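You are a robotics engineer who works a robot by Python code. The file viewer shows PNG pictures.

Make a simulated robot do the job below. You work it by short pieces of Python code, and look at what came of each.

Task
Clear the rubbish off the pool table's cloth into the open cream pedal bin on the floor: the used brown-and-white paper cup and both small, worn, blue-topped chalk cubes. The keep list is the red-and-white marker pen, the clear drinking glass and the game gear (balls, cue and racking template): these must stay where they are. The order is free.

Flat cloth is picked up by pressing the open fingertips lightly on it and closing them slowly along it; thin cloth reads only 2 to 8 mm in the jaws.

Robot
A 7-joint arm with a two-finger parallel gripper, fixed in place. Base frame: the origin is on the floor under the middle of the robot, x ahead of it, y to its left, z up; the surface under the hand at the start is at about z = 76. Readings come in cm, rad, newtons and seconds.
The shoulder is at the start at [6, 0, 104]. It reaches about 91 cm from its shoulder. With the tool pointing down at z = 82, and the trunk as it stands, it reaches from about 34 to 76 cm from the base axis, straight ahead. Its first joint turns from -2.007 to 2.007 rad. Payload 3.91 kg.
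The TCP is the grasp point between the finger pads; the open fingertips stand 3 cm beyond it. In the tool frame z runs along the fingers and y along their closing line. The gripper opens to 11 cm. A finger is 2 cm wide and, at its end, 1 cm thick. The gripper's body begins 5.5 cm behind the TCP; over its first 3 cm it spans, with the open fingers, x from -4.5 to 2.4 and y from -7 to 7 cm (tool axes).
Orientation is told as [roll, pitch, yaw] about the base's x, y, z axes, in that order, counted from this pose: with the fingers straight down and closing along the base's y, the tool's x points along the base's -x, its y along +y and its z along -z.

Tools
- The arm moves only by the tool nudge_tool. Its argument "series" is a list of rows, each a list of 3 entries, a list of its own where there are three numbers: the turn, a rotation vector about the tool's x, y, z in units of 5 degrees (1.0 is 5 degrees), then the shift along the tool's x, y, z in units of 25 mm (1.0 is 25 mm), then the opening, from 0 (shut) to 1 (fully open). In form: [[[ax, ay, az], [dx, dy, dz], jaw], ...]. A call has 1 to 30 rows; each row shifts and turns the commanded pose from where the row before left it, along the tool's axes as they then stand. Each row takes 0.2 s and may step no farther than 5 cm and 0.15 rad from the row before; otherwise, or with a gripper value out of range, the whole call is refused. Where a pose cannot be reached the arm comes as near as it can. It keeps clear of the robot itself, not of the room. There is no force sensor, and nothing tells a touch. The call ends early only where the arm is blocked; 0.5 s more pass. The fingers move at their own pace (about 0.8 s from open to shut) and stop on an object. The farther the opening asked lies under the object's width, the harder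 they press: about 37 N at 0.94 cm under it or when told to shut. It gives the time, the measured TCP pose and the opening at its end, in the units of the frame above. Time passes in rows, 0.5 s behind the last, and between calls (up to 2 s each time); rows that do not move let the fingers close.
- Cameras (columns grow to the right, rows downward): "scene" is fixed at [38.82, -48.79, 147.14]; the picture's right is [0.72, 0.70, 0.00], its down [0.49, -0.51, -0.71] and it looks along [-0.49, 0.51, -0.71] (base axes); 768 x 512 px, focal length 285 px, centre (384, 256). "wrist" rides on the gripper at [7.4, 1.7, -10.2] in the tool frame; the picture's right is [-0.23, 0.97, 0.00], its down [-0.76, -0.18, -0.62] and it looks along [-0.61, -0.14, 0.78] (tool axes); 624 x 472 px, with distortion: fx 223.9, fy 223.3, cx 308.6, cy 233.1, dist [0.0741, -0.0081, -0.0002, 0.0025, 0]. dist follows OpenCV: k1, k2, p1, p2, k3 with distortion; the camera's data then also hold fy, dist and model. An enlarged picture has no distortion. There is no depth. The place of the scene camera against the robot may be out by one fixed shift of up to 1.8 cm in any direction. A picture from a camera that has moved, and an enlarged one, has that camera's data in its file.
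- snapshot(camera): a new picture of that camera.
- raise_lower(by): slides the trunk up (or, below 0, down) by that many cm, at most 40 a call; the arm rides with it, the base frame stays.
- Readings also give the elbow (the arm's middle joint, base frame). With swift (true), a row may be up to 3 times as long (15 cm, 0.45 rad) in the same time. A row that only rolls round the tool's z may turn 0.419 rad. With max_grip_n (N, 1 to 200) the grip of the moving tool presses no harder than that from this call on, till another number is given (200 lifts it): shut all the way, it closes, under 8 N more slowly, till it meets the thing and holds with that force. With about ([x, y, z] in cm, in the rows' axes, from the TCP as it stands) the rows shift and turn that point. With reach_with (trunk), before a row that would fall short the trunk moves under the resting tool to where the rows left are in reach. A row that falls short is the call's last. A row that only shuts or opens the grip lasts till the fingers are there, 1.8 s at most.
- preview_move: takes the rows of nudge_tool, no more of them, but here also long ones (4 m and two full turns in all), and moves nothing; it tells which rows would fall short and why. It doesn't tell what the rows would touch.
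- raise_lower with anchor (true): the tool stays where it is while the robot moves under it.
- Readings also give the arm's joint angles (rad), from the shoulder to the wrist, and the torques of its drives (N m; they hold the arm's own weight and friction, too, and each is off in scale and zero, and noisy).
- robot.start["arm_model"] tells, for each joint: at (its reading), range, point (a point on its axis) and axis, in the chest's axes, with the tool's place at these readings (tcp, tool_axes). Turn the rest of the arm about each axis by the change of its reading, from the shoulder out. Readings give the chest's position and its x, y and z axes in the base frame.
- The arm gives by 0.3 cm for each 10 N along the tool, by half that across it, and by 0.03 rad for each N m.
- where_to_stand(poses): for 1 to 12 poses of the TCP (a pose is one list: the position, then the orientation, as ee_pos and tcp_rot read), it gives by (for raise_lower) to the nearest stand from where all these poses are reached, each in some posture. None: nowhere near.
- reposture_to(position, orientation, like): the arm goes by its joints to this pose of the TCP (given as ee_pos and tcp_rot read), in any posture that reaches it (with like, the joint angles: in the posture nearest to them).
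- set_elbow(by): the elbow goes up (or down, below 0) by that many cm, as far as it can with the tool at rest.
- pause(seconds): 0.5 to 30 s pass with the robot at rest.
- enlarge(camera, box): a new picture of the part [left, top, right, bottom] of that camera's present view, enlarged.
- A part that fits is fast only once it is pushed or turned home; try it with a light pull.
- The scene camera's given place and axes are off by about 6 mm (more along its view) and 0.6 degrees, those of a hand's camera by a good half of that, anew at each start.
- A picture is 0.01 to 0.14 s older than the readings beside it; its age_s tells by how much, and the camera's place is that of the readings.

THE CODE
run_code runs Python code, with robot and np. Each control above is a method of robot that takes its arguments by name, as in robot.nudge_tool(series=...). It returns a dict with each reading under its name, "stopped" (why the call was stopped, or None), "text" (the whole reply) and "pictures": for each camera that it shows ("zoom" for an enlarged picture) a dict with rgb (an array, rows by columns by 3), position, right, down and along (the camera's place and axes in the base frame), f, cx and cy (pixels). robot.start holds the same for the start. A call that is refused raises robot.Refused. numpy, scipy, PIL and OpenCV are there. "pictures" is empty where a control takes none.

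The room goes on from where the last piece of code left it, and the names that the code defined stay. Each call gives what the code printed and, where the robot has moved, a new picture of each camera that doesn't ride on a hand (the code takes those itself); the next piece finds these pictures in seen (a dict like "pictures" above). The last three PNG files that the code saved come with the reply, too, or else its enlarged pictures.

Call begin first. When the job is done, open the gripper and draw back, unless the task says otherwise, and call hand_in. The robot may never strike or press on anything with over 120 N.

Request:
begin()

```text
The code runs in /workdir/runs/start0.
time_s: 0.0
ee_pos: [11.33, 44.87, 107.56]
tcp_rot: [0.0, -0.001, 0.001]
width: 11.01
joint angles: [-1.51, 0.325, -0.072, 1.744, 0.026, 1.073, 1.429]
joint torques: [0.03, -17.32, 1.08, -6.87, -0.1, 0.12, -0.09]
elbow: [7.47, 15.96, 139.71]
trunk travel left (down, up): [-62.5, 36.5]
chest position: [0.09, 0.03, 103.99]
chest axes: [[1.0, 0.0, -0.0001], [0.0, 1.0, -0.0001], [0.0001, 0.0001, 1.0]]
at 0 s; pictures: scene
```

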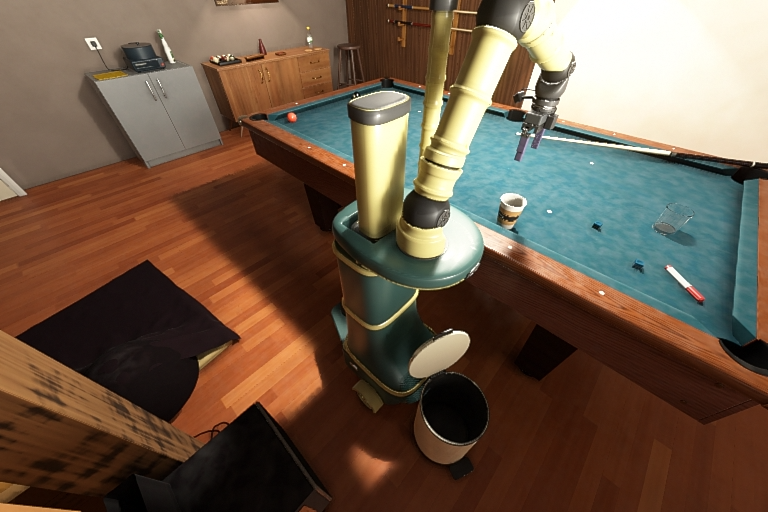

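```python
from PIL import Image
print({k:v for k,v in robot.start.items() if k not in('pictures',)})
print({k:v for k,v in robot.start['pictures']['scene'].items() if k!='rgb'})
w=robot.snapshot(camera='wrist')
print(w['text'])
print({k:v for k,v in w['pictures']['wrist'].items() if k!='rgb'})
Image.fromarray(w['pictures']['wrist']['rgb']).save('w.png')
z=robot.enlarge(camera='scene',box=[480,150,768,342])
Image.fromarray(z['pictures']['zoom']['rgb']).save('z1.png')
print({k:v for k,v in z['pictures']['zoom'].items() if k!='rgb'})
z=robot.enlarge(camera='scene',box=[330,310,570,490])
Image.fromarray(z['pictures']['zoom']['rgb']).save('z2.png')
```

```text
{'stopped': None, 'text': 'time_s: 0.0\nee_pos: [11.33, 44.87, 107.56]\ntcp_rot: [0.0, -0.001, 0.001]\nwidth: 11.01\njoint angles: [-1.51, 0.325, -0.072, 1.744, 0.026, 1.073, 1.429]\njoint torques: [0.03, -17.32, 1.08, -6.87, -0.1, 0.12, -0.09]\nelbow: [7.47, 15.96, 139.71]\ntrunk travel left (down, up): [-62.5, 36.5]\nchest position: [0.09, 0.03, 103.99]\nchest axes: [[1.0, 0.0, -0.0001], [0.0, 1.0, -0.0001], [0.0001, 0.0001, 1.0]]', 'time_s': 0.0, 'ee_pos': [11.33, 44.87, 107.56], 'tcp_rot': [0.0, -0.001, 0.001], 'width': 11.01, 'joint angles': [-1.51, 0.325, -0.072, 1.744, 0.026, 1.073, 1.429], 'joint torques': [0.03, -17.32, 1.08, -6.87, -0.1, 0.12, -0.09], 'elbow': [7.47, 15.96, 139.71], 'trunk travel left (down, up)': [-62.5, 36.5], 'chest position': [0.09, 0.03, 103.99], 'chest axes': [[1.0, 0.0, -0.0001], [0.0, 1.0, -0.0001], [0.0001, 0.0001, 1.0]], 'arm_model': {'at': [-1.50919, 0.32533, -0.07121, 1.74341, 0.02548, 1.07373, 1.4296], 'range': [[-1.95477, 1.95477], [-0.31416, 2.70526], [-2.56563, 2.56563], [0.03491, 2.56563], [-2.86234, 2.86234], [-2.00713, 2.00713], [-3.00197, 3.00197]], 'point': [[5.99, -0.01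, -9.98], [5.99, -0.01, 0.02], [6.22, 3.7, 11.07], [7.24, 15.9, 35.64], [8.63, 26.36, 34.18], [11.26, 44.79, 24.08], [11.26, 44.79, 17.08]], 'axis': [[0.0001, 0.0001, -1.0], [-0.9981, 0.0616, -0.0001], [0.0196, 0.319, 0.9476], [-0.9914, 0.1287, -0.0228], [0.124, 0.8702, -0.4768], [-0.99, 0.1408, -0.0004], [0.0004, 0.0, -1.0]], 'slides': [False, False, False, False, False, False, False], 'tcp': [11.26, 44.79, 3.58], 'tool_axes': [[-1.0, 0.0, -0.0004], [0.0, 1.0, 0.0], [0.0004, 0.0, -1.0]]}}
{'position': array([ 38.82, -48.79, 147.14]), 'right': array([0.7188, 0.6952, 0.    ]), 'down': array([ 0.4908, -0.5075, -0.7082]), 'along': array([-0.4923,  0.5091, -0.706 ]), 'f': 285.1, 'cx': 384.0, 'cy': 256.0, 'age_s': 0.084}
taken
{'position': array([  3.84,  46.49, 117.63]), 'right': array([0.2284, 0.9736, 0.001 ]), 'down': array([ 0.7605, -0.1789,  0.6243]), 'along': array([ 0.608 , -0.1419, -0.7812]), 'f': 223.9, 'cx': 308.6, 'cy': 233.1, 'fy': 223.3, 'dist': array([ 0.0741, -0.0081, -0.0002,  0.0025,  0.    ]), 'model': 'radial', 'age_s': 0.089}
{'position': array([ 38.82, -48.79, 147.14]), 'right': array([0.7188, 0.6952, 0.    ]), 'down': array([ 0.4908, -0.5075, -0.7082]), 'along': array([-0.4923,  0.5091, -0.706 ]), 'f': 760.1, 'cx': -256.0, 'cy': 282.7, 'age_s': 0.084}
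at 0 s; pictures: w.png, z1.png, z2.png
```

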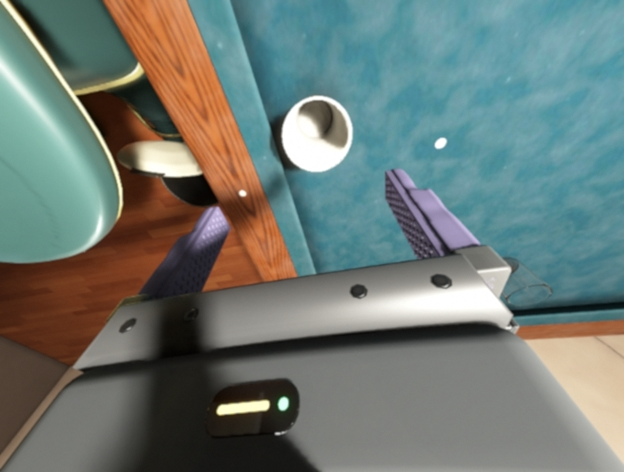

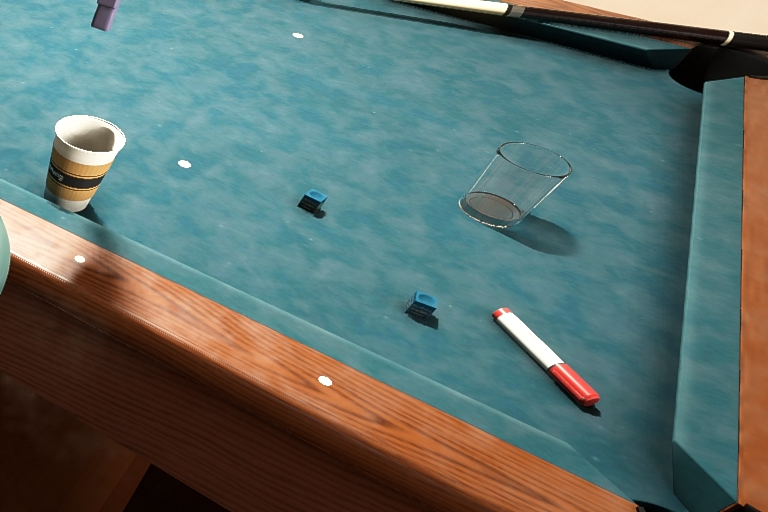

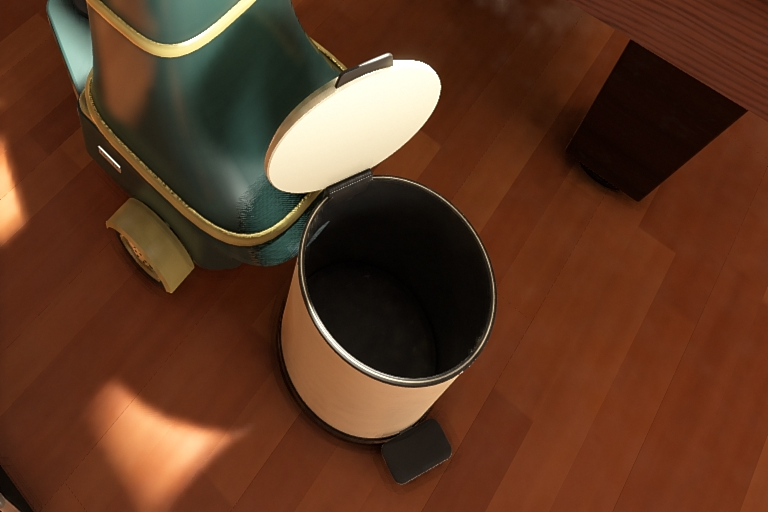

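```python
import cv2
from scipy.spatial.transform import Rotation as Rot
np.set_printoptions(precision=2,suppress=True)
def ray(p,u,v):
    if 'dist' in p and p.get('dist') is not None:
        K=np.array([[p['f'],0,p['cx']],[0,p.get('fy',p['f']),p['cy']],[0,0,1]])
        x,y=cv2.undistortPointsIter(np.array([[[u,v]]],float),K,np.array(p['dist']),None,None,(3,100,1e-9))[0,0]
    else:
        x=(u-p['cx'])/p['f'];y=(v-p['cy'])/p.get('fy',p['f'])
    d=p['along']+x*p['right']+y*p['down']
    return np.array(p['position']),d/np.linalg.norm(d)
def onz(p,u,v,z):
    o,d=ray(p,u,v);return o+d*(z-o[2])/d[2]
def proj(p,P):
    q=np.array(P,float)-p['position'];x=q@p['right']/(q@p['along']);y=q@p['down']/(q@p['along'])
    if 'dist' in p:
        k1,k2,p1,p2,k3=p['dist'];r2=x*x+y*y;s=1+k1*r2+k2*r2*r2+k3*r2**3
        x,y=x*s+2*p1*x*y+p2*(r2+2*x*x),y*s+p1*(r2+2*y*y)+2*p2*x*y
    return np.array([p['cx']+p['f']*x,p['cy']+p.get('fy',p['f'])*y])
def tri(rs):
    A=np.zeros((3,3));b=np.zeros(3)
    for o,d in rs:
        M=np.eye(3)-np.outer(d,d);A+=M;b+=M@o
    P=np.linalg.solve(A,b)
    return P,[np.linalg.norm((np.eye(3)-np.outer(d,d))@(P-o)) for o,d in rs]
S=robot.start['pictures']['scene'];W0=w['pictures']['wrist']
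def z1(u,v): return 480+u*288/768,150+v*288/768
def z2(u,v): return 330+u*240/768,310+v*240/768
print('cup rim',tri([ray(S,*z1(90,134)),ray(W0,317,133)]))
print('spot',tri([ray(S,*z1(184,164)),ray(W0,441,143)]))
print('rail dot',tri([ray(S,*z1(80,259)),ray(W0,243,193)]))
for n,uv,z in [('cupbase',(70,200),76),('c1',(312,203),77),('c2',(421,305),77),('glass',(491,209),76),('pen1',(498,313),77),('pen2',(592,400),77),('dot2',(325,381),80)]:
    print(n,onz(S,*z1(*uv),z))
for h in (25,30,35,40):
    print(h,[onz(S,*z2(*uv),h) for uv in [(398,281),(300,270),(495,290),(380,177),(420,385)]])
print([onz(S,*z2(*uv),0) for uv in [(278,340),(360,445),(415,455)]])
```

```text
cup rim (array([11.77, 45.87, 88.9 ]), [np.float64(0.3203710568091382), np.float64(0.32037105680914396)])
spot (array([21.02, 65.12, 78.46]), [np.float64(0.27228963863435973), np.float64(0.272289638634354)])
rail dot (array([20.44, 30.71, 81.66]), [np.float64(0.2456551867967489), np.float64(0.24565518679673776)])
cupbase [11.96 48.75 76.  ]
c1 [38.08 71.29 77.  ]
c2 [54.47 58.64 77.  ]
glass [57.39 89.76 76.  ]
pen1 [61.76 63.77 77.  ]
pen2 [71.96 54.98 77.  ]
dot2 [48.96 33.26 80.  ]
25 [array([30.66,  0.64, 25.  ]), array([20.92, -6.94, 25.  ]), array([40.03,  8.22, 25.  ]), array([21.22, 10.24, 25.  ]), array([39.09, -7.27, 25.  ])]
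30 [array([30.99, -1.38, 30.  ]), array([21.65, -8.65, 30.  ]), array([39.98,  5.88, 30.  ]), array([21.94,  7.82, 30.  ]), array([39.08, -8.97, 30.  ])]
35 [array([31.32, -3.41, 35.  ]), array([ 22.38, -10.36,  35.  ]), array([39.93,  3.55, 35.  ]), array([22.66,  5.4 , 35.  ]), array([ 39.07, -10.67,  35.  ])]
40 [array([31.66, -5.43, 40.  ]), array([ 23.12, -12.08,  40.  ]), array([39.88,  1.21, 40.  ]), array([23.38,  2.99, 40.  ]), array([ 39.06, -12.37,  40.  ])]
[array([21.02, -8.27,  0.  ]), array([ 37.27, -10.55,   0.  ]), array([43.29, -6.32,  0.  ])]
at 0 s; pictures: none, as the robot has not moved
```

```python
R0=np.diag([-1.,1,-1])
def RofE(e): return Rot.from_euler('xyz',e).as_matrix()@R0
def EofR(R): return Rot.from_matrix(R@R0.T).as_euler('xyz')
st={'r':robot.start,'jaw':1.0}
def upd(r):
    st['r']=r;return r
def cur():
    r=st['r'];return np.array(r['ee_pos'],float),RofE(r['tcp_rot'])
def rows_to(P,R,jaw,step=3.0,astep=0.1,p0=None,Ra=None):
    if p0 is None: p0,Ra=cur()
    P=np.array(P,float);rv=Rot.from_matrix(Ra.T@R).as_rotvec()
    n=max(1,int(np.ceil(max(np.linalg.norm(P-p0)/step,np.linalg.norm(rv)/astep))))
    rows=[];Rc=Ra.copy()
    for i in range(n):
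        rows.append([list(map(float,rv/n/np.radians(5))),list(map(float,Rc.T@((P-p0)/n)/2.5)),float(jaw)])
        Rc=Rc@Rot.from_rotvec(rv/n).as_matrix()
    return rows
def show(r):
    print('pos',r['ee_pos'],'rot',r['tcp_rot'],'w',r['width'],'stop',r['stopped'],'\n  q',r['joint angles'],'elbow',r['elbow'],'chest',r['chest position'],'t',r['time_s'])
def go(P,e=None,jaw=None,step=3.0,astep=0.1,quiet=False,**kw):
    R=cur()[1] if e is None else (RofE(e) if np.ndim(e)==1 else e)
    if jaw is None: jaw=st['jaw']
    st['jaw']=jaw
    rows=rows_to(P,R,jaw,step,astep)
    for i in range(0,len(rows),30):
        r=upd(robot.nudge_tool(series=rows[i:i+30],**kw))
        if r['stopped']: print('STOPPED',r['text']);break
    if not quiet: show(r)
    return r
def prev(P,e):
    R=RofE(e) if np.ndim(e)==1 else e
    return robot.preview_move(series=rows_to(P,R,st['jaw'],5,0.15)[:30])['text']
def snap(name,cam='wrist',scale=1):
    p=robot.snapshot(camera=cam)['pictures'][cam]
    im=Image.fromarray(p['rgb'])
    if scale!=1: im=im.resize((int(im.width*scale),int(im.height*scale)),Image.LANCZOS)
    im.save(name+'.png');return p
def zoom(name,cam,box):
    p=robot.enlarge(camera=cam,box=[int(b) for b in box])['pictures']['zoom']
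    Image.fromarray(p['rgb']).save(name+'.png');return p
Zc0=zoom('a','wrist',[257,85,377,181])
print(prev([30,60,105],[0,0,0]))
go([30,60,105],[0,0,0])
W1=snap('b')
```

```text
every row is in reach
pos [29.96, 59.77, 105.0] rot [-0.002, 0.0, 0.001] w 11.01 stop None 
  q [-1.218, 0.916, -0.079, 0.75, 0.063, 1.478, 1.164] elbow [17.88, 31.02, 124.64] chest [0.07, 0.02, 103.99] t 2.3
at 2 s; pictures: scene, a.png, b.png
```

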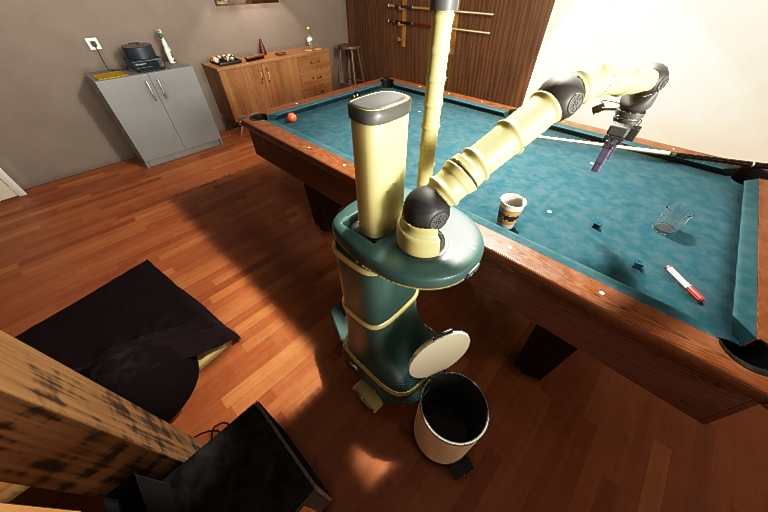

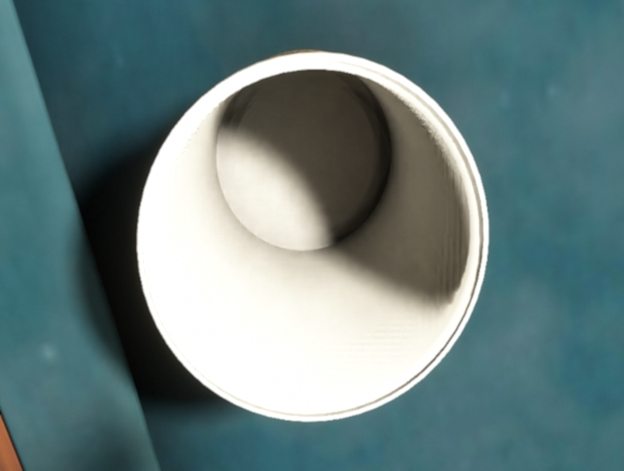

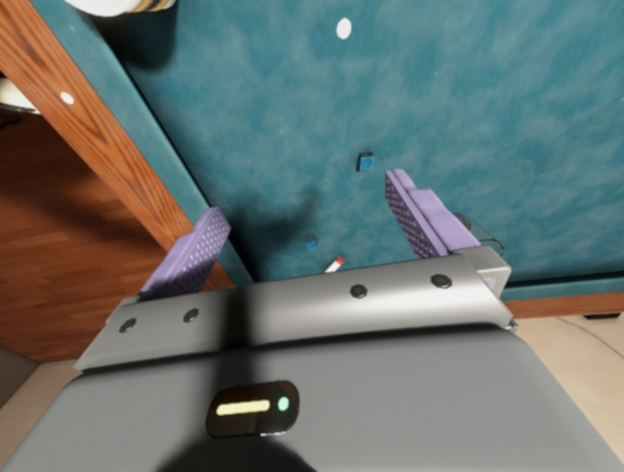

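```python
print('spot',tri([ray(S,*z1(184,164)),ray(W0,441,143),ray(W1,344,28)]),tri([ray(W0,441,143),ray(W1,344,28)]))
print('rail dot',tri([ray(W0,243,193),ray(W1,67,98)]))
A1=zoom('a','wrist',[326,130,406,190])
A2=zoom('b','wrist',[272,212,352,272])
A3=zoom('c','scene',[580,205,690,285])
```

```text
spot (array([21.36, 65.79, 77.91]), [np.float64(0.39713258932527756), np.float64(0.5889614666888542), np.float64(0.5733633004081455)]) (array([21.86, 66.28, 75.78]), [np.float64(0.09301181712377445), np.float64(0.09301181712379226)])
rail dot (array([20.99, 29.86, 79.93]), [np.float64(0.007795859295053148), np.float64(0.007795859295038117)])
at 2 s; pictures: a.png, b.png, c.png
```

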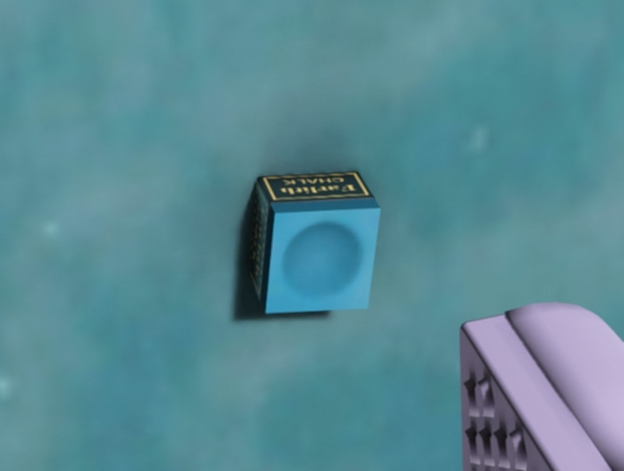

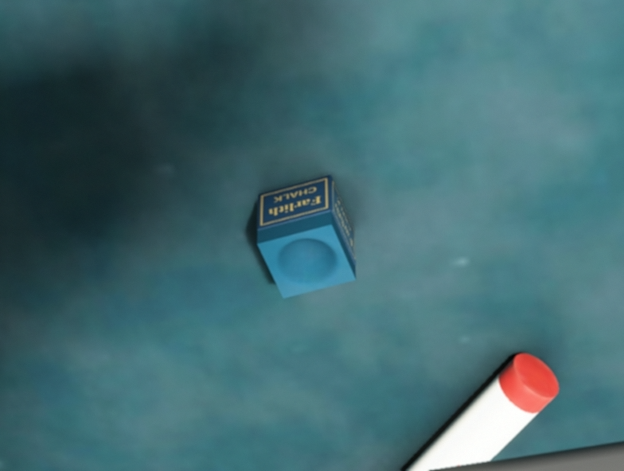

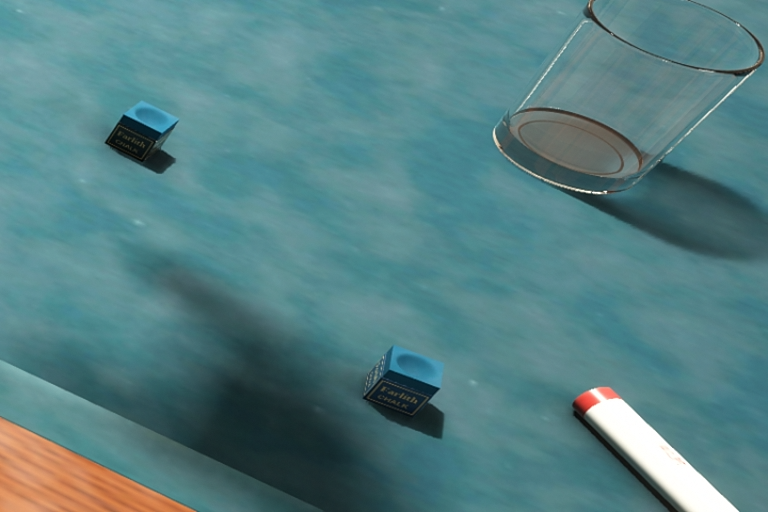

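```python
def quad(p,pts,z):
    Q=np.array([onz(p,u,v,z) for u,v in pts]);c=Q.mean(0)
    e=np.roll(Q,-1,0)-Q
    print('c',c,'sides',np.linalg.norm(e,axis=1),'ang',np.degrees(np.arctan2(e[:,1],e[:,0])))
    return c
quad(A1,[(274,212),(380,208),(368,308),(265,313)],78.2)
quad(A2,[(258,243),(333,223),(356,279),(283,298)],78.2)
quad(A3,[(141,100),(179,119),(162,133),(123,114)],78.2)
quad(A3,[(393,346),(443,364),(440,387),(387,369)],78.2)
print(tri([ray(A1,322,260),ray(A3,151,116)]),tri([ray(A2,307,260),ray(A3,416,366)]))
am=robot.start['arm_model']
for P,yaw in [([38.5,71,78.5],None),([54.5,58,78.5],None)]:
  az=np.arctan2(P[1],P[0]-6)
  for tilt in (15,20,25,30,35,40):
    e=[0,-np.radians(tilt),az]
    print(P,tilt,np.degrees(az),robot.where_to_stand(poses=[list(P)+e])['text'])
```

```text
c [38.86 67.86 78.2 ] sides [2.21 2.19 2.22 2.22] ang [  79.09   -9.65 -100.17  169.99]
c [54.66 54.78 78.2 ] sides [2.21 2.2  2.2  2.2 ] ang [  96.31    5.13  -83.6  -174.69]
c [37.98 71.65 78.2 ] sides [2.27 2.2  2.29 2.28] ang [-10.7  -98.46 171.19  81.11]
c [54.48 58.43 78.2 ] sides [2.23 2.06 2.33 2.17] ang [   7.62  -82.48 -169.6    94.92]
(array([37.91, 67.51, 80.53]), [np.float64(0.09363359435133503), np.float64(0.09363359435135106)]) (array([53.67, 55.19, 79.96]), [np.float64(0.46161017718253405), np.float64(0.46161017718254566)])
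[38.5, 71, 78.5] 15 65.40422845905545 by: None
[38.5, 71, 78.5] 20 65.40422845905545 by: None
[38.5, 71, 78.5] 25 65.40422845905545 by: None
[38.5, 71, 78.5] 30 65.40422845905545 by: None
[38.5, 71, 78.5] 35 65.40422845905545 by: -10.0
[38.5, 71, 78.5] 40 65.40422845905545 by: -10.0
[54.5, 58, 78.5] 15 50.097399737979 by: None
[54.5, 58, 78.5] 20 50.097399737979 by: None
[54.5, 58, 78.5] 25 50.097399737979 by: None
[54.5, 58, 78.5] 30 50.097399737979 by: 0.0
[54.5, 58, 78.5] 35 50.097399737979 by: 0.0
[54.5, 58, 78.5] 40 50.097399737979 by: -10.0
at 2 s; pictures: scene
```

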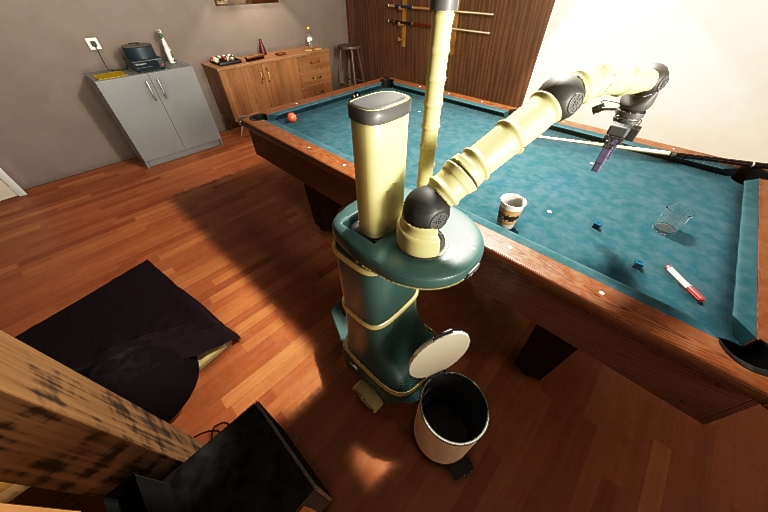

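```python
print(prev([48,25,105],[0,0,0]))
go([48,25,105],[0,0,0])
W2=snap('a')
print(prev([45,-5,100],[0,0.35,0]))
go([45,-5,100],[0,0.35,0])
W3=snap('b')
```

```text
every row is in reach
pos [47.88, 25.23, 104.87] rot [0.0, -0.001, 0.001] w 11.01 stop None 
  q [-0.634, 0.442, -0.129, 1.648, 0.065, 1.056, 0.485] elbow [22.24, 11.7, 137.6] chest [0.09, 0.05, 103.99] t 5.6
every row is in reach
pos [45.04, -4.99, 100.19] rot [0.001, 0.351, 0.001] w 11.01 stop None 
  q [-0.093, 0.468, -0.272, 1.838, 0.068, 1.197, -0.208] elbow [26.78, 1.19, 137.09] chest [0.09, 0.05, 103.95] t 8.3
at 8 s; pictures: scene, a.png, b.png
```

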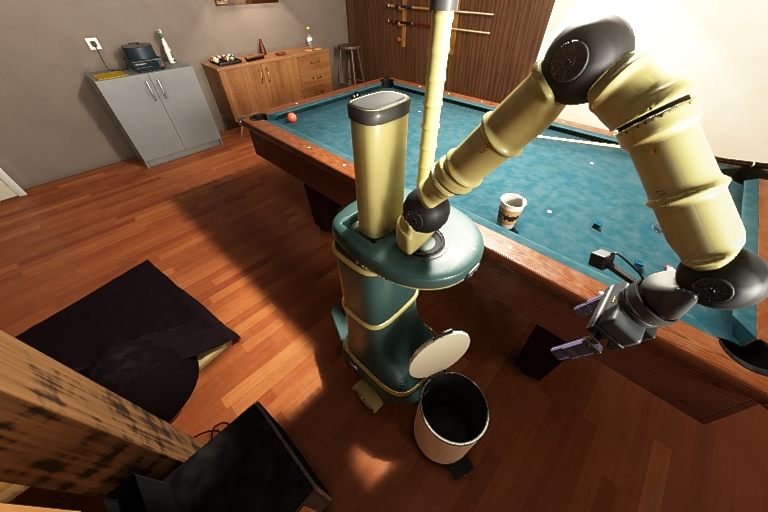

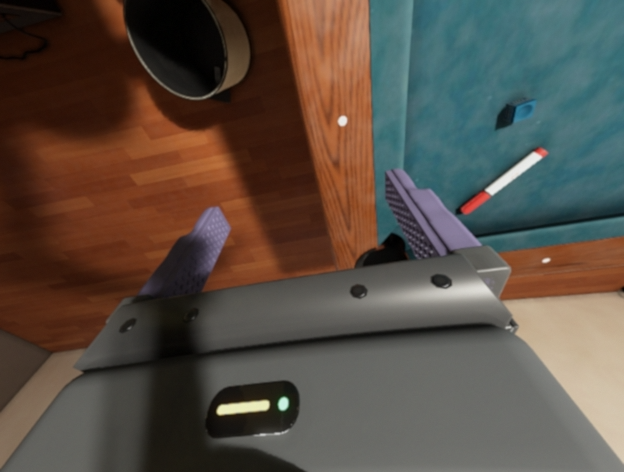

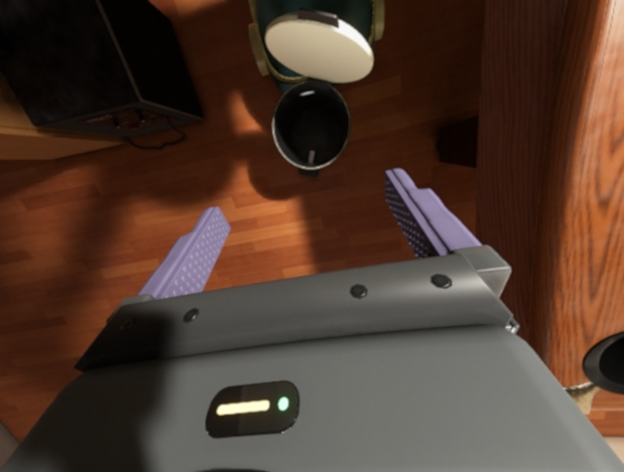

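```python
B1=zoom('a','wrist',[195,5,435,185])
B2=zoom('b','scene',[330,310,570,490])
B3=zoom('c','scene',[300,130,540,310])
```

```text
at 8 s; pictures: a.png, b.png, c.png
```

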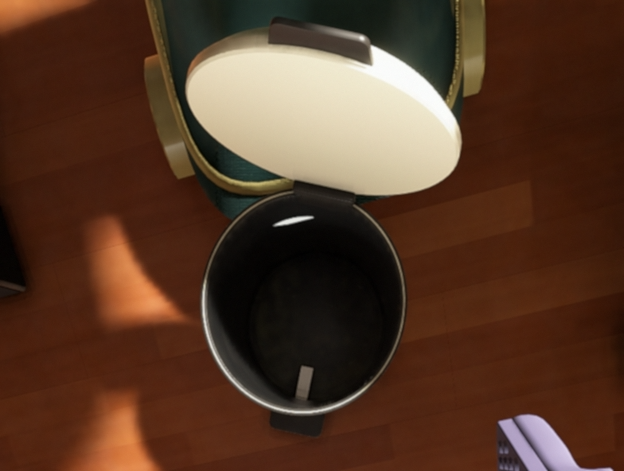

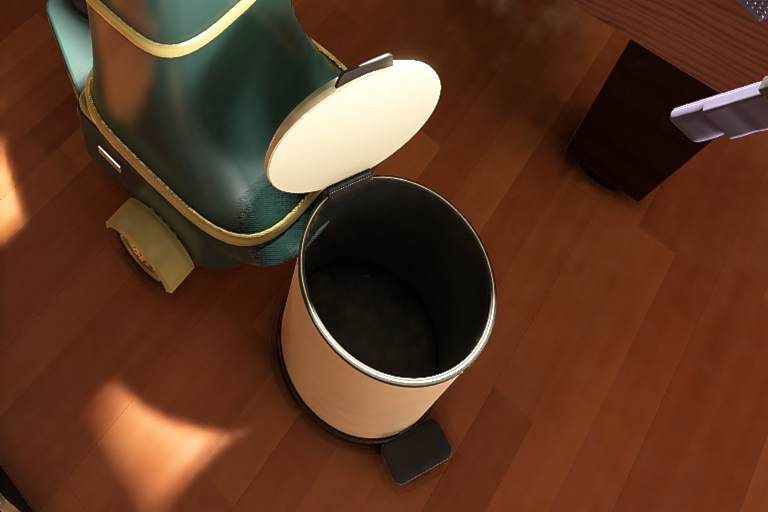

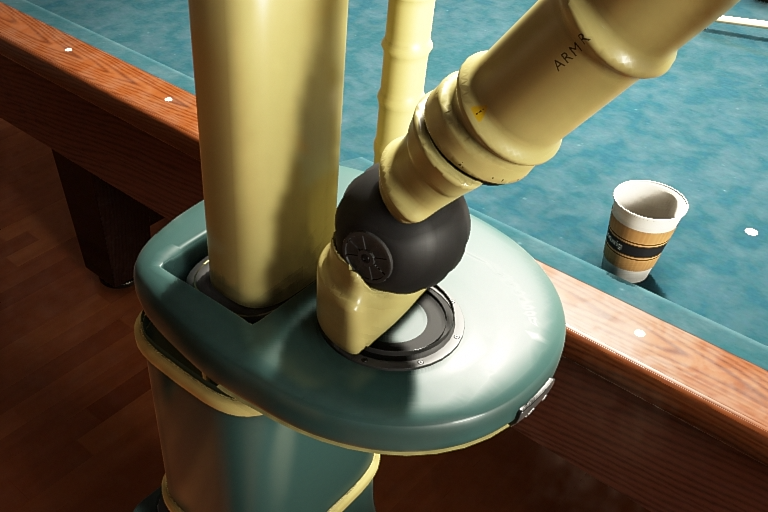

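```python
print('hinge',tri([ray(B1,324,193),ray(B2,350,183)]))
print('lid tab',tri([ray(B1,322,33),ray(B2,364,66)]))
print('pedal',tri([ray(B1,297,432),ray(B2,428,470)]))
def circ(Q):
    Q=np.array(Q)[:,:2];A=np.c_[2*Q,np.ones(len(Q))];s=np.linalg.lstsq(A,(Q**2).sum(1),rcond=None)[0]
    r=np.sqrt(s[2]+s[0]**2+s[1]**2);return s[:2],round(r,2),round(np.std(np.linalg.norm(Q-s[:2],axis=1)),2)
rimW=[(202,305),(215,250),(250,207),(380,226),(406,295),(391,360),(350,400),(305,414),(255,400),(218,360)]
rimS=[(299,265),(310,215),(385,177),(440,196),(480,243),(496,298),(480,348),(420,386),(360,370),(315,320)]
rimW2=[(124,10),(133,50),(160,84),(195,99),(220,88),(227,60),(218,22)]
for h in (24,26,28,30,32,34):
    print(h,circ([onz(B1,*p,h) for p in rimW]),circ([onz(B2,*p,h) for p in rimS]),circ([onz(W2,*p,h) for p in rimW2]))
for z in (88,90,92): print(z,[onz(B3,*p,z) for p in [(563,330),(540,390),(480,435),(390,452),(300,430),(520,245),(140,270)]])
for z in (70,60,55,50,45,40,35):
  for pit in (0,0.3,0.6):
    print(z,pit,robot.where_to_stand(poses=[[32,-3,z,0,pit,0]])['text'],end=' | ')
  print()
print('table edge',[onz(W2,*p,80) for p in [(285,20),(330,200)]],[onz(W3,*p,79) for p in [(545,100),(545,300)]])
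print('c2',onz(W2,525,107,78.2))
```

```text
hinge (array([22.4 , -2.  , 38.25]), [np.float64(0.16510686882515324), np.float64(0.1651068688251544)])
lid tab (array([19.43, -0.63, 62.84]), [np.float64(0.4189171201167652), np.float64(0.41891712011675547)])
pedal (array([ 48.62, -13.14,   6.68]), [np.float64(0.37231609125400816), np.float64(0.37231609125400267)])
24 (array([31.35, -7.21]), np.float64(13.76), np.float64(0.07)) (array([32.18, -1.56]), np.float64(13.56), np.float64(0.11)) (array([ 31.44, -11.09]), np.float64(13.89), np.float64(0.16))
26 (array([31.58, -7.12]), np.float64(13.45), np.float64(0.07)) (array([32.29, -2.32]), np.float64(13.34), np.float64(0.11)) (array([ 31.64, -10.26]), np.float64(13.58), np.float64(0.15))
28 (array([31.81, -7.03]), np.float64(13.14), np.float64(0.07)) (array([32.39, -3.09]), np.float64(13.12), np.float64(0.11)) (array([31.84, -9.42]), np.float64(13.28), np.float64(0.15))
30 (array([32.04, -6.94]), np.float64(12.82), np.float64(0.07)) (array([32.5 , -3.86]), np.float64(12.9), np.float64(0.11)) (array([32.04, -8.58]), np.float64(12.97), np.float64(0.15))
32 (array([32.27, -6.86]), np.float64(12.51), np.float64(0.07)) (array([32.61, -4.63]), np.float64(12.68), np.float64(0.11)) (array([32.24, -7.75]), np.float64(12.67), np.float64(0.14))
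34 (array([32.5 , -6.77]), np.float64(12.2), np.float64(0.06)) (array([32.72, -5.39]), np.float64(12.46), np.float64(0.1)) (array([32.44, -6.91]), np.float64(12.36), np.float64(0.14))
88 [array([16.25, 17.9 , 88.  ]), array([19.14,  8.52, 88.  ]), array([18.16, -0.49, 88.  ]), array([13.33, -7.99, 88.  ]), array([  5.53, -11.85,  88.  ]), array([ 4.76, 27.65, 88.  ]), array([-24.32,  -7.12,  88.  ])]
90 [array([17.01, 15.64, 90.  ]), array([19.81,  6.58, 90.  ]), array([18.86, -2.12, 90.  ]), array([14.19, -9.37, 90.  ]), array([  6.65, -13.1 ,  90.  ]), array([ 5.91, 25.06, 90.  ]), array([-22.19,  -8.53,  90.  ])]
92 [array([17.77, 13.39, 92.  ]), array([20.47,  4.64, 92.  ]), array([19.55, -3.75, 92.  ]), array([ 15.05, -10.75,  92.  ]), array([  7.78, -14.35,  92.  ]), array([ 7.06, 22.48, 92.  ]), array([-20.05,  -9.94,  92.  ])]
70 0 by: 0.0 | 70 0.3 by: 0.0 | 70 0.6 by: 0.0 | 
60 0 by: 0.0 | 60 0.3 by: 0.0 | 60 0.6 by: 0.0 | 
55 0 by: 0.0 | 55 0.3 by: 0.0 | 55 0.6 by: 0.0 | 
50 0 by: 0.0 | 50 0.3 by: 0.0 | 50 0.6 by: 0.0 | 
45 0 by: 0.0 | 45 0.3 by: 0.0 | 45 0.6 by: 0.0 | 
40 0 by: 0.0 | 40 0.3 by: 0.0 | 40 0.6 by: -10.0 | 
35 0 by: 0.0 | 35 0.3 by: -10.0 | 35 0.6 by: -10.0 | 
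table edge [array([37.75, 24.91, 80.  ]), array([61.15, 26.08, 80.  ])] [array([41.53, 21.66, 79.  ]), array([69.12, 24.01, 79.  ])]
c2 [54.13 54.37 78.2 ]
at 8 s; pictures: scene
```

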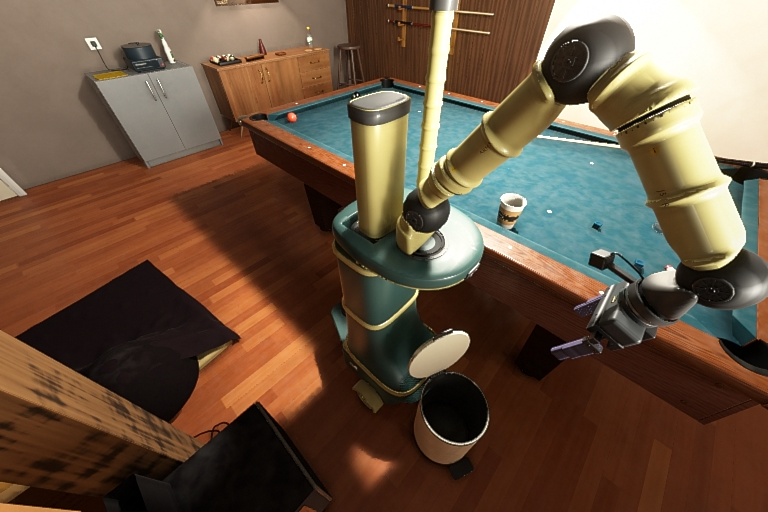

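```python
def grasp_pose(c,yawdeg,tiltdeg,ztip=76.4,fwd=0.2):
    e=[0,-np.radians(tiltdeg),np.radians(yawdeg)];R=RofE(e);t=np.radians(tiltdeg)
    z=ztip+3*np.cos(t)+1*np.sin(t)
    s=(z-77.1)/np.cos(t)
    P=np.array([c[0],c[1],77.1])-s*R[:,2]+fwd*np.array([np.cos(e[2]),np.sin(e[2]),0])
    return P,e
P2,e2=grasp_pose([54.5,54.6],5.5,25)
print(P2,e2)
go([48,25,103],[0,0,0],jaw=0.55)
H=P2-12*RofE(e2)[:,2]
print(H,prev(H,e2))
go([48,42,98],[0,-0.3,0.1])
go(H,e2)
print(prev(P2,e2))
W4=snap('a')
```

```text
[53.57 54.51 79.54] [0, np.float64(-0.4363323129985824), np.float64(0.09599310885968812)]
pos [48.14, 25.06, 102.79] rot [0.001, 0.0, -0.003] w 6.02 stop None 
  q [-0.632, 0.464, -0.134, 1.681, 0.073, 1.0, 0.473] elbow [23.01, 11.9, 137.24] chest [0.09, 0.04, 103.95] t 11.1
[48.52 54.02 90.42] every row is in reach
pos [48.15, 41.92, 98.1] rot [0.005, -0.296, 0.097] w 6.02 stop None 
  q [-0.995, 0.679, -0.23, 1.501, -0.073, 0.754, 0.782] elbow [21.45, 22.41, 131.99] chest [-0.11, -0.11, 104.02] t 12.8
pos [48.23, 53.85, 90.34] rot [-0.003, -0.441, 0.093] w 6.02 stop None 
  q [-1.161, 1.009, -0.319, 1.141, -0.12, 0.749, 1.007] elbow [21.04, 31.11, 121.57] chest [-0.12, -0.08, 104.02] t 14.3
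every row is in reach
at 14 s; pictures: scene, a.png
```

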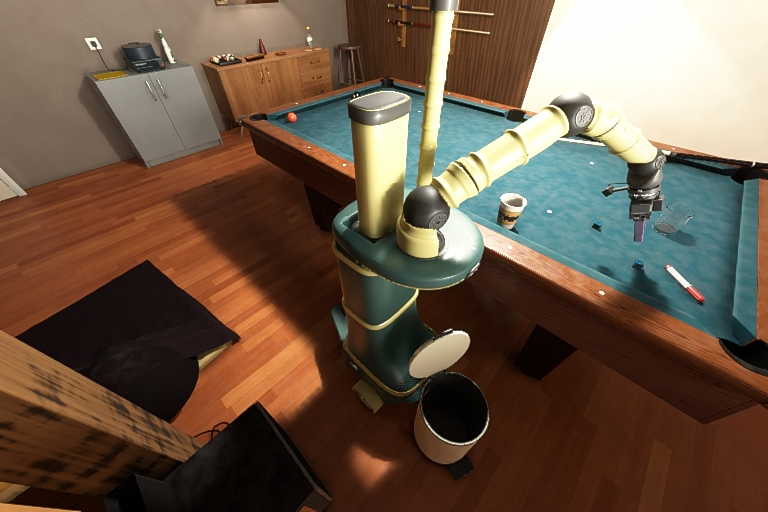

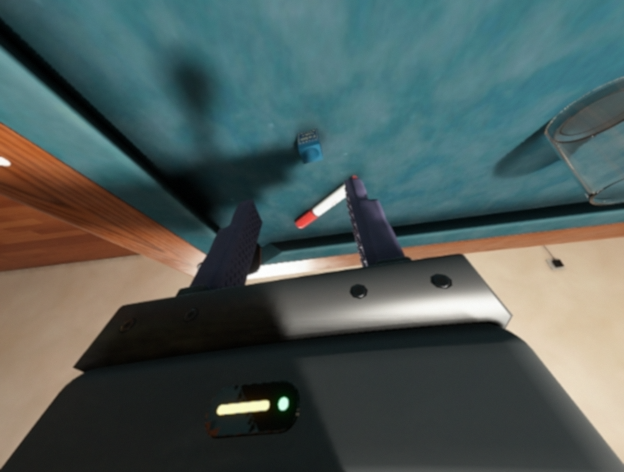

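```python
A4=zoom('a','wrist',[270,117,350,177])
A5=zoom('b','wrist',[220,130,400,265])
```

```text
at 14 s; pictures: a.png, b.png
```

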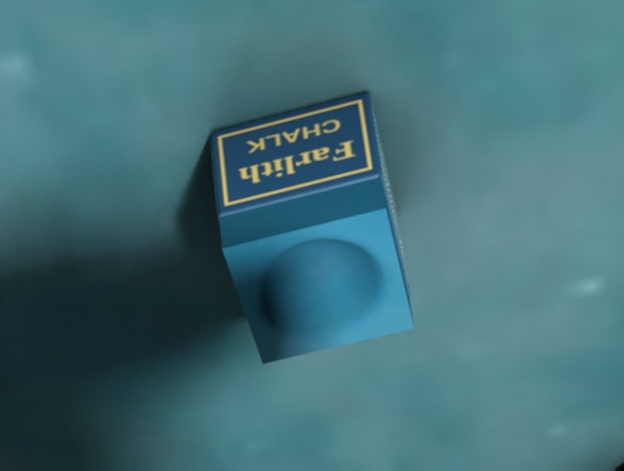

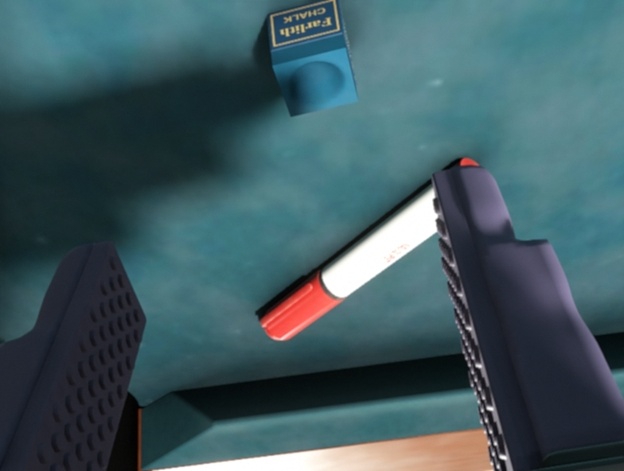

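```python
t4=[(222,249),(386,208),(414,328),(263,363)];t2=[(258,243),(333,223),(356,279),(283,298)]
for a,b in zip(t4,t2): print(tri([ray(A4,*a),ray(A2,*b)]))
for a,b in zip([(210,131),(369,91)],[(259,195),(332,175)]): print('bot',tri([ray(A4,*a),ray(A2,*b)]))
quad(A4,t4,78.2);quad(A4,t4,78.0)
p,R=cur()
for s in (-1,1):
  for x in (-1,1):
    print(s,x,proj(A5,p+R@np.array([x,s*3.01,3])))
```

```text
(array([55.31, 53.14, 76.45]), [np.float64(0.12446797750449982), np.float64(0.12446797750450128)])
(array([54.81, 55.51, 76.73]), [np.float64(0.10910726985697611), np.float64(0.10910726985696811)])
(array([56.71, 55.76, 77.16]), [np.float64(0.121829111892128), np.float64(0.12182911189215537)])
(array([57.03, 53.47, 77.08]), [np.float64(0.1256757303835475), np.float64(0.125675730383565)])
bot (array([55.65, 53.08, 73.69]), [np.float64(0.04373292541434107), np.float64(0.04373292541435441)])
bot (array([54.92, 55.52, 74.28]), [np.float64(0.047072183151698366), np.float64(0.04707218315168826)])
c [54.82 54.43 78.2 ] sides [2.21 2.2  2.2  2.18] ang [  96.2     6.16  -84.29 -173.41]
c [55.01 54.43 78.  ] sides [2.24 2.22 2.22 2.2 ] ang [  96.2     6.16  -84.29 -173.41]
-1 -1 [179.17 311.15]
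-1 1 [144.61 226.65]
1 -1 [474.71 253.26]
1 1 [463.58 158.6 ]
at 14 s; pictures: none, as the robot has not moved
```

```python
P2,e2=grasp_pose([54.8,54.95],6,25)
go(P2-3.5*RofE(e2)[:,2],e2,step=2)
go(P2-3.5*RofE(e2)[:,2],e2,step=2)
print(P2-3.5*RofE(e2)[:,2])
A6=zoom('a','wrist',[220,120,400,255])
A7=zoom('b','scene',[590,215,700,295])
```

```text
pos [52.49, 54.92, 82.75] rot [-0.006, -0.439, 0.109] w 6.02 stop None 
  q [-1.075, 1.211, -0.29, 0.937, -0.106, 0.733, 0.969] elbow [24.69, 32.5, 114.33] chest [0.08, -0.12, 103.9] t 15.7
pos [52.25, 54.77, 82.56] rot [0.002, -0.432, 0.109] w 6.02 stop None 
  q [-1.073, 1.203, -0.284, 0.956, -0.103, 0.719, 0.967] elbow [24.76, 32.61, 114.43] chest [0.1, -0.11, 103.9] t 16.4
[52.4  54.7  82.71]
at 16 s; pictures: scene, a.png, b.png
```

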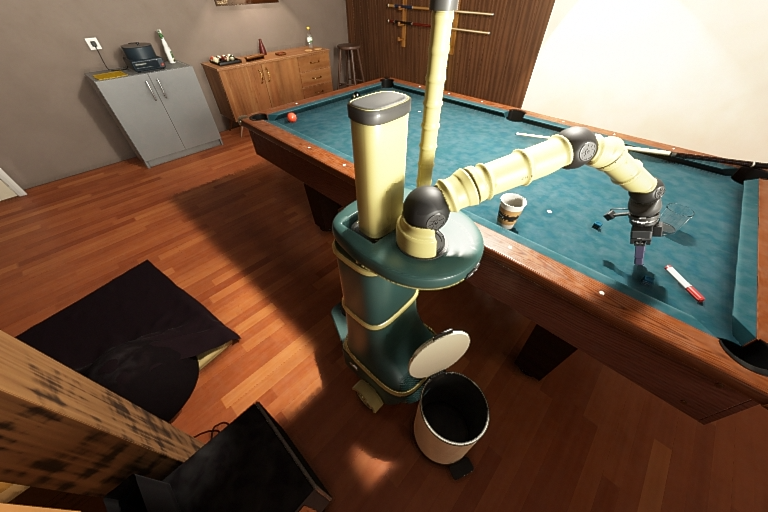

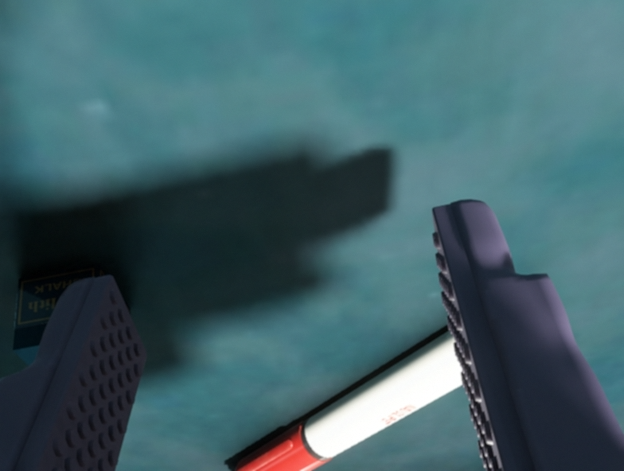

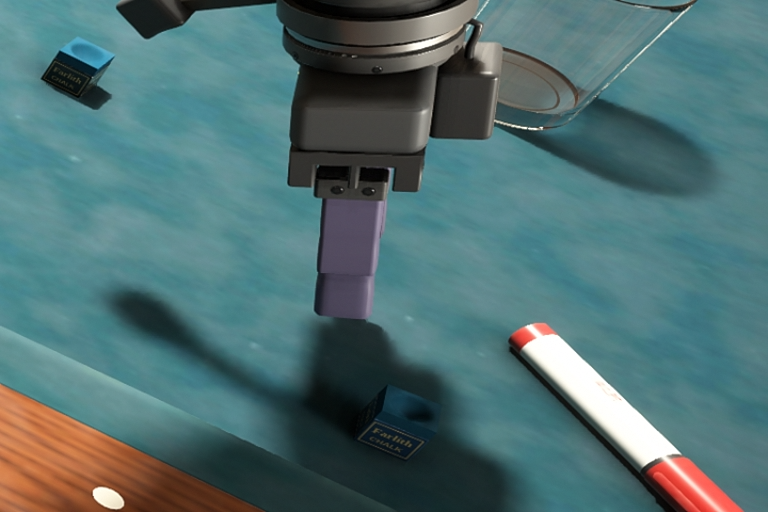

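```python
print(onz(A7,408,405,78.2)-np.array([-0.2,3.65,0]))
p,R=cur()
go(p-5*R[:,2],e2,step=2)
W5=snap('a')
A8=zoom('b','wrist',[160,90,340,225])
A9=zoom('c','scene',[585,215,705,295])
```

```text
[58.37 48.53 78.2 ]
pos [50.33, 54.37, 87.15] rot [0.006, -0.436, 0.098] w 6.02 stop None 
  q [-1.117, 1.089, -0.298, 1.066, -0.108, 0.73, 0.983] elbow [22.86, 31.84, 118.8] chest [0.09, -0.12, 103.9] t 17.3
at 17 s; pictures: scene, a.png, b.png, c.png
```

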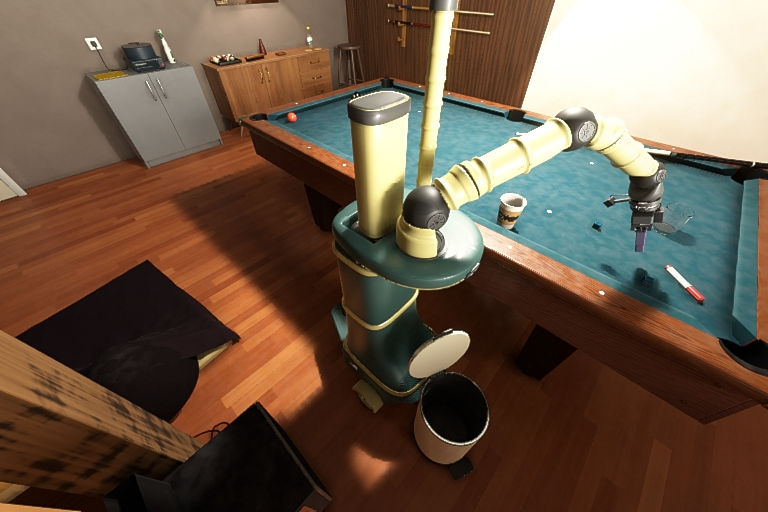

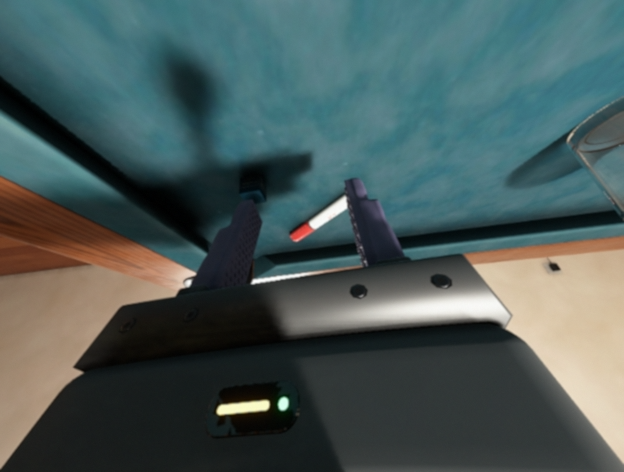

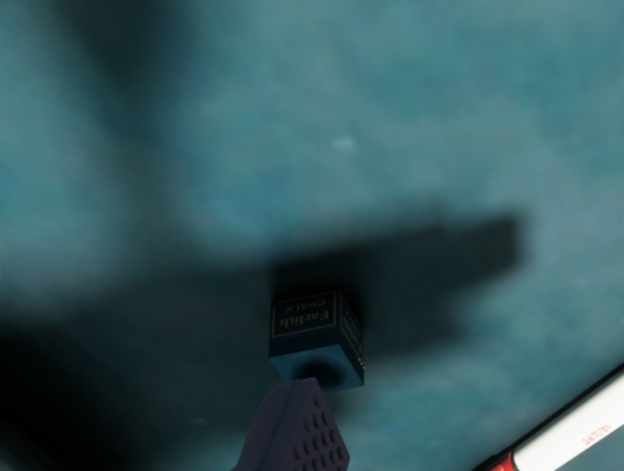

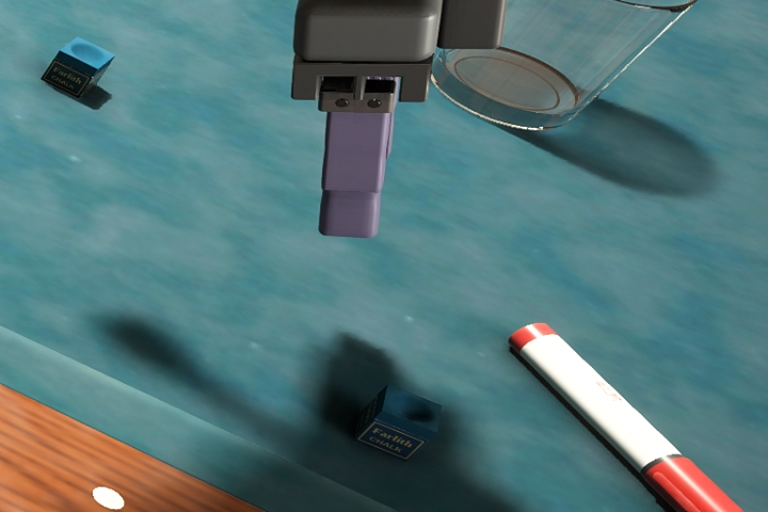

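```python
print([onz(A8,*p,78.2) for p in [(269,357),(338,344),(364,385)]])
P2,e2=grasp_pose([58.4,48.8],3,25)
go(P2-9*RofE(e2)[:,2],e2,step=2)
A10=zoom('a','wrist',[270,120,350,180])
A11=zoom('b','scene',[585,215,705,295])
```

```text
[array([57.35, 47.21, 78.2 ]), array([57.24, 49.33, 78.2 ]), array([59.4, 49.5, 78.2])]
pos [53.61, 48.6, 87.75] rot [0.002, -0.438, 0.054] w 6.02 stop None 
  q [-1.045, 1.014, -0.311, 1.218, -0.11, 0.639, 0.942] elbow [24.51, 29.85, 121.43] chest [0.08, -0.09, 103.9] t 18.5
at 18 s; pictures: scene, a.png, b.png
```

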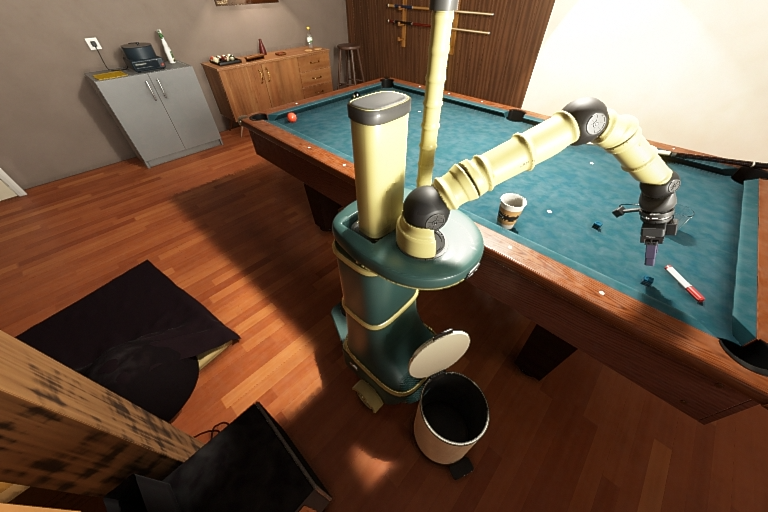

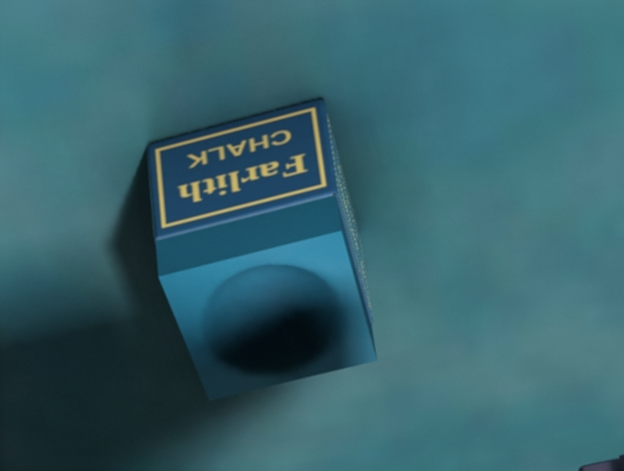

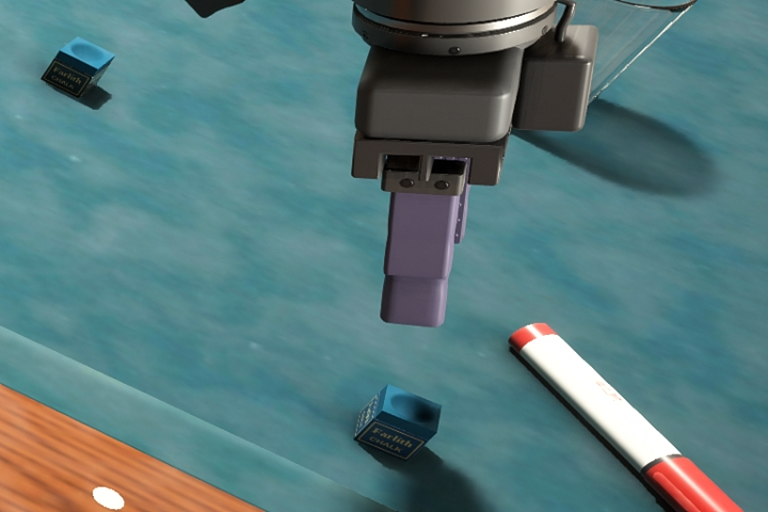

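```python
c=quad(A10,[(159,276),(342,231),(376,360),(210,401)],78.2)
print('bottom',[onz(A10,*p,76) for p in [(148,143),(323,97)]])
P2,e2=grasp_pose([c[0],c[1]+0.5],5.5,25)
go(P2-3*RofE(e2)[:,2],e2,step=1.5)
print(P2,P2-3*RofE(e2)[:,2])
A6=zoom('a','wrist',[220,120,400,255])
A7=zoom('b','scene',[585,215,705,295])
```

```text
c [58.48 48.4  78.2 ] sides [2.19 2.17 2.18 2.21] ang [  93.87    3.86  -85.12 -175.76]
bottom [array([57.44, 47.23, 76.  ]), array([57.28, 49.43, 76.  ])]
pos [56.36, 48.69, 82.25] rot [-0.003, -0.435, 0.099] w 6.02 stop None 
  q [-0.983, 1.143, -0.274, 1.11, -0.11, 0.599, 0.888] elbow [27.33, 30.4, 117.11] chest [0.1, -0.11, 103.9] t 19.8
[57.54 48.81 79.54] [56.28 48.69 82.26]
at 20 s; pictures: scene, a.png, b.png
```

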